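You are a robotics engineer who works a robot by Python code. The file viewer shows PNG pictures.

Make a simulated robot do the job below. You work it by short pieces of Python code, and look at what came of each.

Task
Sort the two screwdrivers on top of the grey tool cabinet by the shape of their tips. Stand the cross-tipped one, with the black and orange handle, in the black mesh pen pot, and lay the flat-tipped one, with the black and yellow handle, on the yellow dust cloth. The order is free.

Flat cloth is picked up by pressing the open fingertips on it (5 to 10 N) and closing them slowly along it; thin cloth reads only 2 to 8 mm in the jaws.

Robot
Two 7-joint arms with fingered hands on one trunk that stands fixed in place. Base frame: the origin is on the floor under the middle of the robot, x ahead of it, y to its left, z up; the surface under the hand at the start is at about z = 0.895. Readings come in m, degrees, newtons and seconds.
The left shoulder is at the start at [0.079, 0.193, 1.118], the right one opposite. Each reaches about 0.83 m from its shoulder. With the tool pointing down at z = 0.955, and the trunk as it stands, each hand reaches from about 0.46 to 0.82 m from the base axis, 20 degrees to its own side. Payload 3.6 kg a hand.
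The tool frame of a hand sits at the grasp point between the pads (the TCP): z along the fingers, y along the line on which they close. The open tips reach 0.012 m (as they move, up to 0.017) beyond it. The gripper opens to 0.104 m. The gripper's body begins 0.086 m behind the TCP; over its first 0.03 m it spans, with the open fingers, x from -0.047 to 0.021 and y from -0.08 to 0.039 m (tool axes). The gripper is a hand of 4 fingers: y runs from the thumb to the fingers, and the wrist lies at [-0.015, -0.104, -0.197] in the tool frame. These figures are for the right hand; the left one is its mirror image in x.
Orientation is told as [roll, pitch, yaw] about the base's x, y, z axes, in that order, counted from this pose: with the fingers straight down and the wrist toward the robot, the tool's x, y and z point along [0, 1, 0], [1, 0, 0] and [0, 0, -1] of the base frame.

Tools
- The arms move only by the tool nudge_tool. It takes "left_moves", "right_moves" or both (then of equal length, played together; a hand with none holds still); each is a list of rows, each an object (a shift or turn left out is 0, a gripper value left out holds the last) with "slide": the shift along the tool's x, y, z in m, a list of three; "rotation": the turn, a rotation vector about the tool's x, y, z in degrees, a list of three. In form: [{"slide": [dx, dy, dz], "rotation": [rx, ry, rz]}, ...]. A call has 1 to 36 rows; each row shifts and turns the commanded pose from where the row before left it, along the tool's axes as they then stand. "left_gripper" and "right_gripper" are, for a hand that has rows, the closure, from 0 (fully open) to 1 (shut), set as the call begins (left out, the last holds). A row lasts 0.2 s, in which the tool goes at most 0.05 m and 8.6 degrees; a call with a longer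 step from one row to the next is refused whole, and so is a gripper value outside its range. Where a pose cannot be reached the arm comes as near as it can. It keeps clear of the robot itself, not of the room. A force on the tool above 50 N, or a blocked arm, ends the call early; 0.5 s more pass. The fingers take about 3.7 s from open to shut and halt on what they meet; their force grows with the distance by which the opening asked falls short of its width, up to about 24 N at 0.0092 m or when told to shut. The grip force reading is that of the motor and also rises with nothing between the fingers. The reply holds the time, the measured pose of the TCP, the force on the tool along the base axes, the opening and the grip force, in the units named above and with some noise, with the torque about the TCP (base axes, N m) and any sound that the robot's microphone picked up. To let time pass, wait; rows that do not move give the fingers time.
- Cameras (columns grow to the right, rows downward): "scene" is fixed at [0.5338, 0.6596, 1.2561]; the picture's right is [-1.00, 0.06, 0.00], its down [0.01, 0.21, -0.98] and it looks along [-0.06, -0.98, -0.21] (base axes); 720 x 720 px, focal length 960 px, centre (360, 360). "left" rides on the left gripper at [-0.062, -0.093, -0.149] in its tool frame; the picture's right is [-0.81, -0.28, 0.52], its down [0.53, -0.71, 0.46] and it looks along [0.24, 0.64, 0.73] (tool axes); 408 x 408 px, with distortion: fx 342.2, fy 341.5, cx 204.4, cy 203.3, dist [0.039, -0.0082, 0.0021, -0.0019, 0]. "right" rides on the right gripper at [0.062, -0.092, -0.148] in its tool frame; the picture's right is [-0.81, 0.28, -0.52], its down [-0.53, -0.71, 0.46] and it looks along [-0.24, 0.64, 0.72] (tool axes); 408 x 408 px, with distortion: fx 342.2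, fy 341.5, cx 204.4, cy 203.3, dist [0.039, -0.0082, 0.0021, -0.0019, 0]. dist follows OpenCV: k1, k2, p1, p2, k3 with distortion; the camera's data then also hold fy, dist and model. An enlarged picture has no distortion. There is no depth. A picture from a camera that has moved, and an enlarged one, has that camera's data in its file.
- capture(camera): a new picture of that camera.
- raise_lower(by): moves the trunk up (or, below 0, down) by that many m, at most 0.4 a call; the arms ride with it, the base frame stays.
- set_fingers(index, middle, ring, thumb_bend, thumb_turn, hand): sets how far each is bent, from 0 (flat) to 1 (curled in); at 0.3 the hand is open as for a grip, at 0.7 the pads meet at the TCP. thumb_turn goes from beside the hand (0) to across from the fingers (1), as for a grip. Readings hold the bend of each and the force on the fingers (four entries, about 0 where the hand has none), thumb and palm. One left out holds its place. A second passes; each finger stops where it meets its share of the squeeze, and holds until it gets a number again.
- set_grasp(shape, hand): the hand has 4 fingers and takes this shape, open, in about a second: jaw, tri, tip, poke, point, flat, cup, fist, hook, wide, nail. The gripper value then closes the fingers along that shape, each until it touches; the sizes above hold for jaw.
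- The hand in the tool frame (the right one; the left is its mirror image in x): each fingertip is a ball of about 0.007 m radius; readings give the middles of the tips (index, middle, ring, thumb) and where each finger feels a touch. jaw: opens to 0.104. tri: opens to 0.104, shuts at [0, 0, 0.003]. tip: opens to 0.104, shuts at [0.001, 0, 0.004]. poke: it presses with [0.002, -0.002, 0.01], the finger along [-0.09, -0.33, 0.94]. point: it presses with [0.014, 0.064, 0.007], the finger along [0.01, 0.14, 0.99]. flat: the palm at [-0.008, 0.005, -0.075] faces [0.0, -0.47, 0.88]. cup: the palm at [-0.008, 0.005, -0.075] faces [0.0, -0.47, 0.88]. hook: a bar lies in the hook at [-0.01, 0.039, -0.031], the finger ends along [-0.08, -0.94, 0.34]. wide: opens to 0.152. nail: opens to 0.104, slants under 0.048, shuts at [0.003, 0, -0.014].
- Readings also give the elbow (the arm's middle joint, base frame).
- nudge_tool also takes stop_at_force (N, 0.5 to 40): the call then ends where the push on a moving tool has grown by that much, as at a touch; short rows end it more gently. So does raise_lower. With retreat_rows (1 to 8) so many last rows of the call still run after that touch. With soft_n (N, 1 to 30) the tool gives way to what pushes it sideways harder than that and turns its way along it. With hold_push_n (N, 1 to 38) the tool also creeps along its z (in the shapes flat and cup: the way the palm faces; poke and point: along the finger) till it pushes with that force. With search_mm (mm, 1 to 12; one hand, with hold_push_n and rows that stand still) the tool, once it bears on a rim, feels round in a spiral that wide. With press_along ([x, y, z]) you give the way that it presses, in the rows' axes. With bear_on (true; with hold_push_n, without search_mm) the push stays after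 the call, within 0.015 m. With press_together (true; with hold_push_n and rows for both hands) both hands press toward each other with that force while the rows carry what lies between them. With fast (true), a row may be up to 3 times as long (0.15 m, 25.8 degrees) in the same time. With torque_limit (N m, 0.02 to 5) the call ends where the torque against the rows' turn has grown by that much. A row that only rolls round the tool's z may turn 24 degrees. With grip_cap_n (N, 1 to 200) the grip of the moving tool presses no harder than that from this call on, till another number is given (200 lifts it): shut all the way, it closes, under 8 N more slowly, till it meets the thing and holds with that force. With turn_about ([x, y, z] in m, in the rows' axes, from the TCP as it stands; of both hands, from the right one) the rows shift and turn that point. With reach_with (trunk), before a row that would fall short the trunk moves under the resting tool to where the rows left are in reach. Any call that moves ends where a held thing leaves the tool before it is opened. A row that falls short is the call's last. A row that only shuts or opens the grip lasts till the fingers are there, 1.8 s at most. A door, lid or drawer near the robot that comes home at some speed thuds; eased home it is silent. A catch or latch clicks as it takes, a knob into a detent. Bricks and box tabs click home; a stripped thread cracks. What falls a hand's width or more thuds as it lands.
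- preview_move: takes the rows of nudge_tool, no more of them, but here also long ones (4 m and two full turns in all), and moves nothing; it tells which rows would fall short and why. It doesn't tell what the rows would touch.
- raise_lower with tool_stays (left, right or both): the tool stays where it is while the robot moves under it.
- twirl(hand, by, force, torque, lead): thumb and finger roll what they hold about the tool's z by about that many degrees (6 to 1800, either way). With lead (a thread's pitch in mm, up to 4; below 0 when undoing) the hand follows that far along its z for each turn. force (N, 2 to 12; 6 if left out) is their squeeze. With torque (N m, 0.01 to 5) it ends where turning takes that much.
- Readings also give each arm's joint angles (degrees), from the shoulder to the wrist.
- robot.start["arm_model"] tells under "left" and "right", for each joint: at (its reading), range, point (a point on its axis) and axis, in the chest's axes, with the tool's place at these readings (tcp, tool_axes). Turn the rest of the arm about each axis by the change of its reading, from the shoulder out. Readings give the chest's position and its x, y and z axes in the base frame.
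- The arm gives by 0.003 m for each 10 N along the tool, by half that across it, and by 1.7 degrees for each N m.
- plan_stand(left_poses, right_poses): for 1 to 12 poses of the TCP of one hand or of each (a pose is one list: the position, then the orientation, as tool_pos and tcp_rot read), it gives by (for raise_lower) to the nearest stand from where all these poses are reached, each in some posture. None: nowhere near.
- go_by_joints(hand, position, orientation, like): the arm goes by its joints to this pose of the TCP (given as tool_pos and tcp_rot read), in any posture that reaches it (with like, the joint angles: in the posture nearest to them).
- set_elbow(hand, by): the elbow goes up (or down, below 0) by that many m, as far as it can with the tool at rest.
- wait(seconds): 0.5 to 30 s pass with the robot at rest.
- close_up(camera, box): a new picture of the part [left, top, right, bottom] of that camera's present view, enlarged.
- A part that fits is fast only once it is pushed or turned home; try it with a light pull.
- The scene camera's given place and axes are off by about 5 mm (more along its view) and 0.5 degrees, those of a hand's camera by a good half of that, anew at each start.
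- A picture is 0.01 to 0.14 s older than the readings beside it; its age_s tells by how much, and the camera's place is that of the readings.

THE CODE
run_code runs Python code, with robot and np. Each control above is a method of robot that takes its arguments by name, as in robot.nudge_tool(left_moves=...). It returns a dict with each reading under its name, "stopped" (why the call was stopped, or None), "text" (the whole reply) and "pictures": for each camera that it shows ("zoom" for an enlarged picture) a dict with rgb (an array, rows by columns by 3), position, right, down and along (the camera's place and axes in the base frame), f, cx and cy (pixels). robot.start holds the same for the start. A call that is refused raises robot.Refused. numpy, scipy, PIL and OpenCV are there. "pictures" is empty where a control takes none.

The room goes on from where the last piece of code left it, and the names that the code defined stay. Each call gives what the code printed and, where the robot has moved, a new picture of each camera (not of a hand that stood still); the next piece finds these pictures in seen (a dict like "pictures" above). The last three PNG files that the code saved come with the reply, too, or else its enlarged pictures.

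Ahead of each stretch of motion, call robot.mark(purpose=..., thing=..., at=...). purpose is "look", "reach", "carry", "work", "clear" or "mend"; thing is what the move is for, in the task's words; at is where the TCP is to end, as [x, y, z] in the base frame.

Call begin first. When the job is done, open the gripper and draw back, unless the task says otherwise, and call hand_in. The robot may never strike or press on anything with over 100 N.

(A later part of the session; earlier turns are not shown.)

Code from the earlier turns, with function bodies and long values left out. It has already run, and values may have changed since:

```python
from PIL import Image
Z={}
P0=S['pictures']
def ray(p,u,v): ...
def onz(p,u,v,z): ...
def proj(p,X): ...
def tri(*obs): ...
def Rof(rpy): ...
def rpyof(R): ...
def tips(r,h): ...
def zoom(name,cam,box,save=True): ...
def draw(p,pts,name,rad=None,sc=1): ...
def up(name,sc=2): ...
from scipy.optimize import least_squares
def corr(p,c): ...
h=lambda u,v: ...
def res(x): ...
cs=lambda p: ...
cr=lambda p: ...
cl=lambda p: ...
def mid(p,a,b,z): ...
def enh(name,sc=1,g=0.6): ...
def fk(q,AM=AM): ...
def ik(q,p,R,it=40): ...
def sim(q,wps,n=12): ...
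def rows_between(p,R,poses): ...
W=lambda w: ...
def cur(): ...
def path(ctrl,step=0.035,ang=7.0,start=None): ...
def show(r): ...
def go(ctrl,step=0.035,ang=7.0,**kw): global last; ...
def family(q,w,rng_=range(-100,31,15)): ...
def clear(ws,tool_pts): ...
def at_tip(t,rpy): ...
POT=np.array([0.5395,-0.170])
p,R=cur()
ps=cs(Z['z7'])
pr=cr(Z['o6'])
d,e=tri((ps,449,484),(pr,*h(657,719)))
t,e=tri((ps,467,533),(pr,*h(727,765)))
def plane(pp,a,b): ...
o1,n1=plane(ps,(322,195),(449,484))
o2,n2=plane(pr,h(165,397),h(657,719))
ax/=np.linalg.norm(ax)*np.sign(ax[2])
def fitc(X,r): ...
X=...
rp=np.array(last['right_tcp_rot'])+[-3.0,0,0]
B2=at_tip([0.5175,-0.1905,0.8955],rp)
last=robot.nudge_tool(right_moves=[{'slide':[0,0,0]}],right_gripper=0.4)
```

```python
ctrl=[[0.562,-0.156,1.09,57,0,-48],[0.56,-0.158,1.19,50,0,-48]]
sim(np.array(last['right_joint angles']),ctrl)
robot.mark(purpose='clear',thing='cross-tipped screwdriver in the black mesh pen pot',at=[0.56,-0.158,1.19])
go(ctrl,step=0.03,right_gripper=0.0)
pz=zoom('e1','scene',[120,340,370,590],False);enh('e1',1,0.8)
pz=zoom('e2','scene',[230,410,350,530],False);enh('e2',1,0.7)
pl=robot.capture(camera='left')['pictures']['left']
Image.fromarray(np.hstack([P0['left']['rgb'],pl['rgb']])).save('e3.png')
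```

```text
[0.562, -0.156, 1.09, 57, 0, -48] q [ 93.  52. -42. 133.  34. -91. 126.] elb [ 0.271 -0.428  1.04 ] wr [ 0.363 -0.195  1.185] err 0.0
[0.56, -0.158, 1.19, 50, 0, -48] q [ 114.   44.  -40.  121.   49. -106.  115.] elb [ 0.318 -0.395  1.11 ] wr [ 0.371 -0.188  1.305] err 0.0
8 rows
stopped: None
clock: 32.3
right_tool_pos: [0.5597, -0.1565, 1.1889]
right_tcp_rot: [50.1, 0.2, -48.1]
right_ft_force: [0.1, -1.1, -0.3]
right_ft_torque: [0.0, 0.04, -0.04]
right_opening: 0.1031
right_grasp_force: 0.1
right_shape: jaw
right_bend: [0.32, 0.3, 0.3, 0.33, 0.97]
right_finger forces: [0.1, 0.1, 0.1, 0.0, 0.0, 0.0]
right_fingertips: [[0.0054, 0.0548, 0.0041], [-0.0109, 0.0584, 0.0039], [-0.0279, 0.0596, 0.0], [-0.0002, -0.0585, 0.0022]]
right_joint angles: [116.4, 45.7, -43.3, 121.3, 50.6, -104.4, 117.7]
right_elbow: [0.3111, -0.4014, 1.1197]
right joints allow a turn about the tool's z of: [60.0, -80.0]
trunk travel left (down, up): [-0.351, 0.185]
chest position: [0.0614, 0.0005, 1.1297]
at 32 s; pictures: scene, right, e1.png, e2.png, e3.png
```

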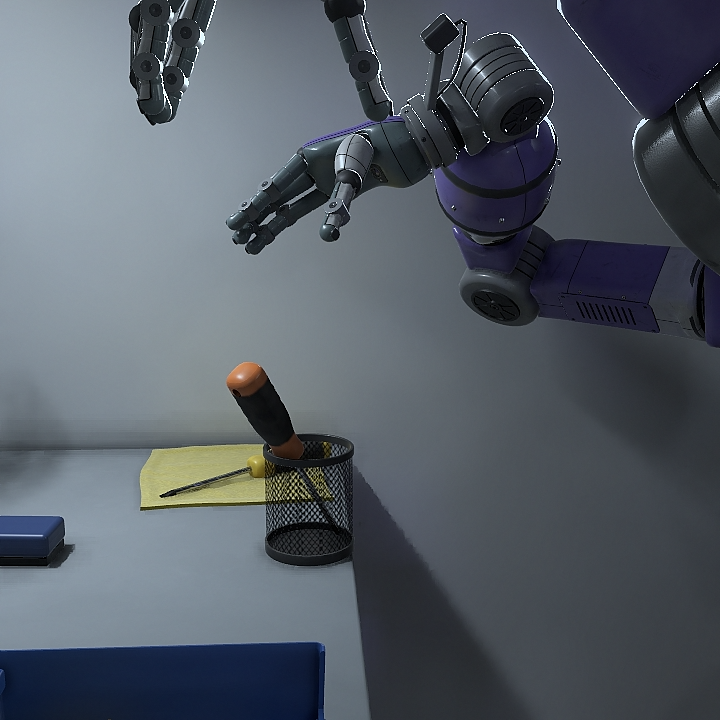

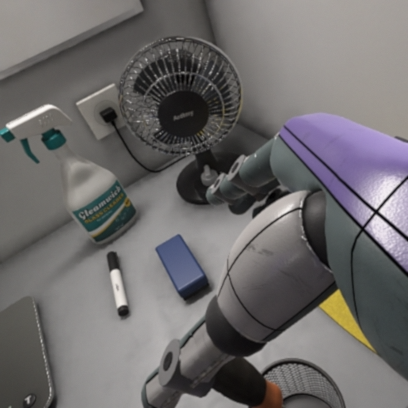

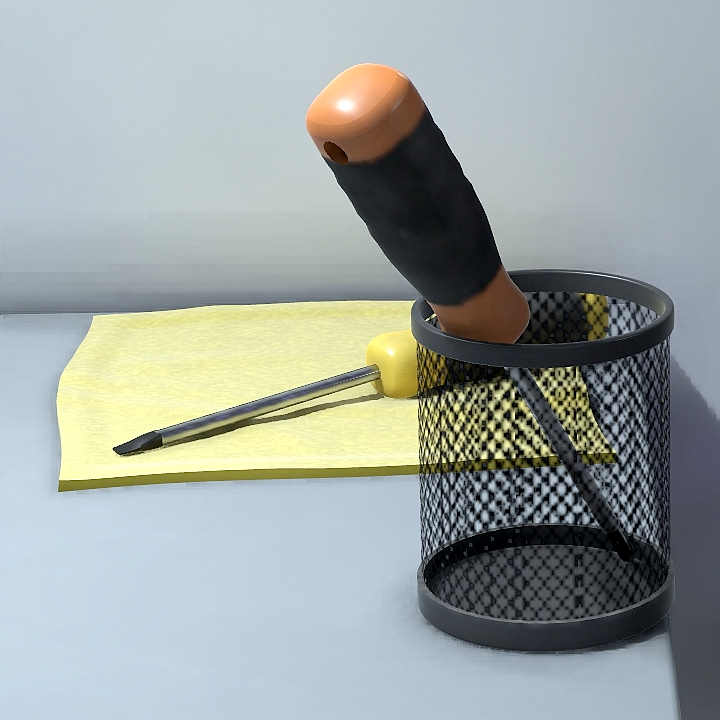

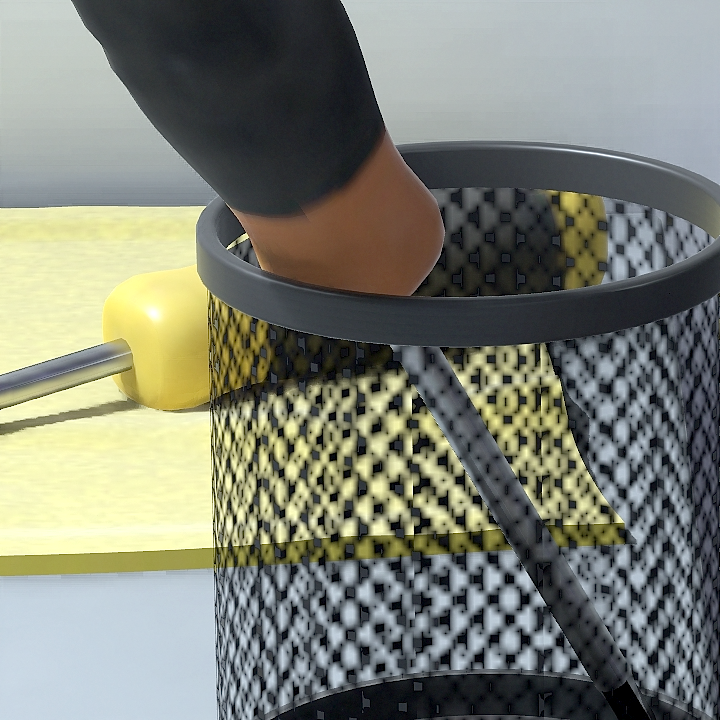

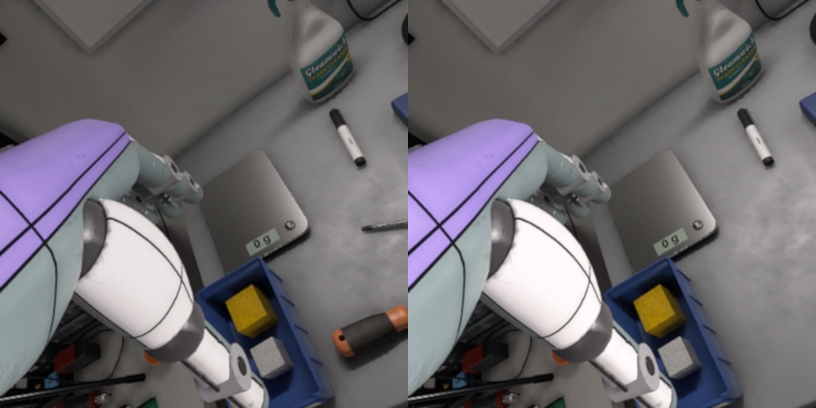

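Request:
hand_in()

```text
Handed in.
```

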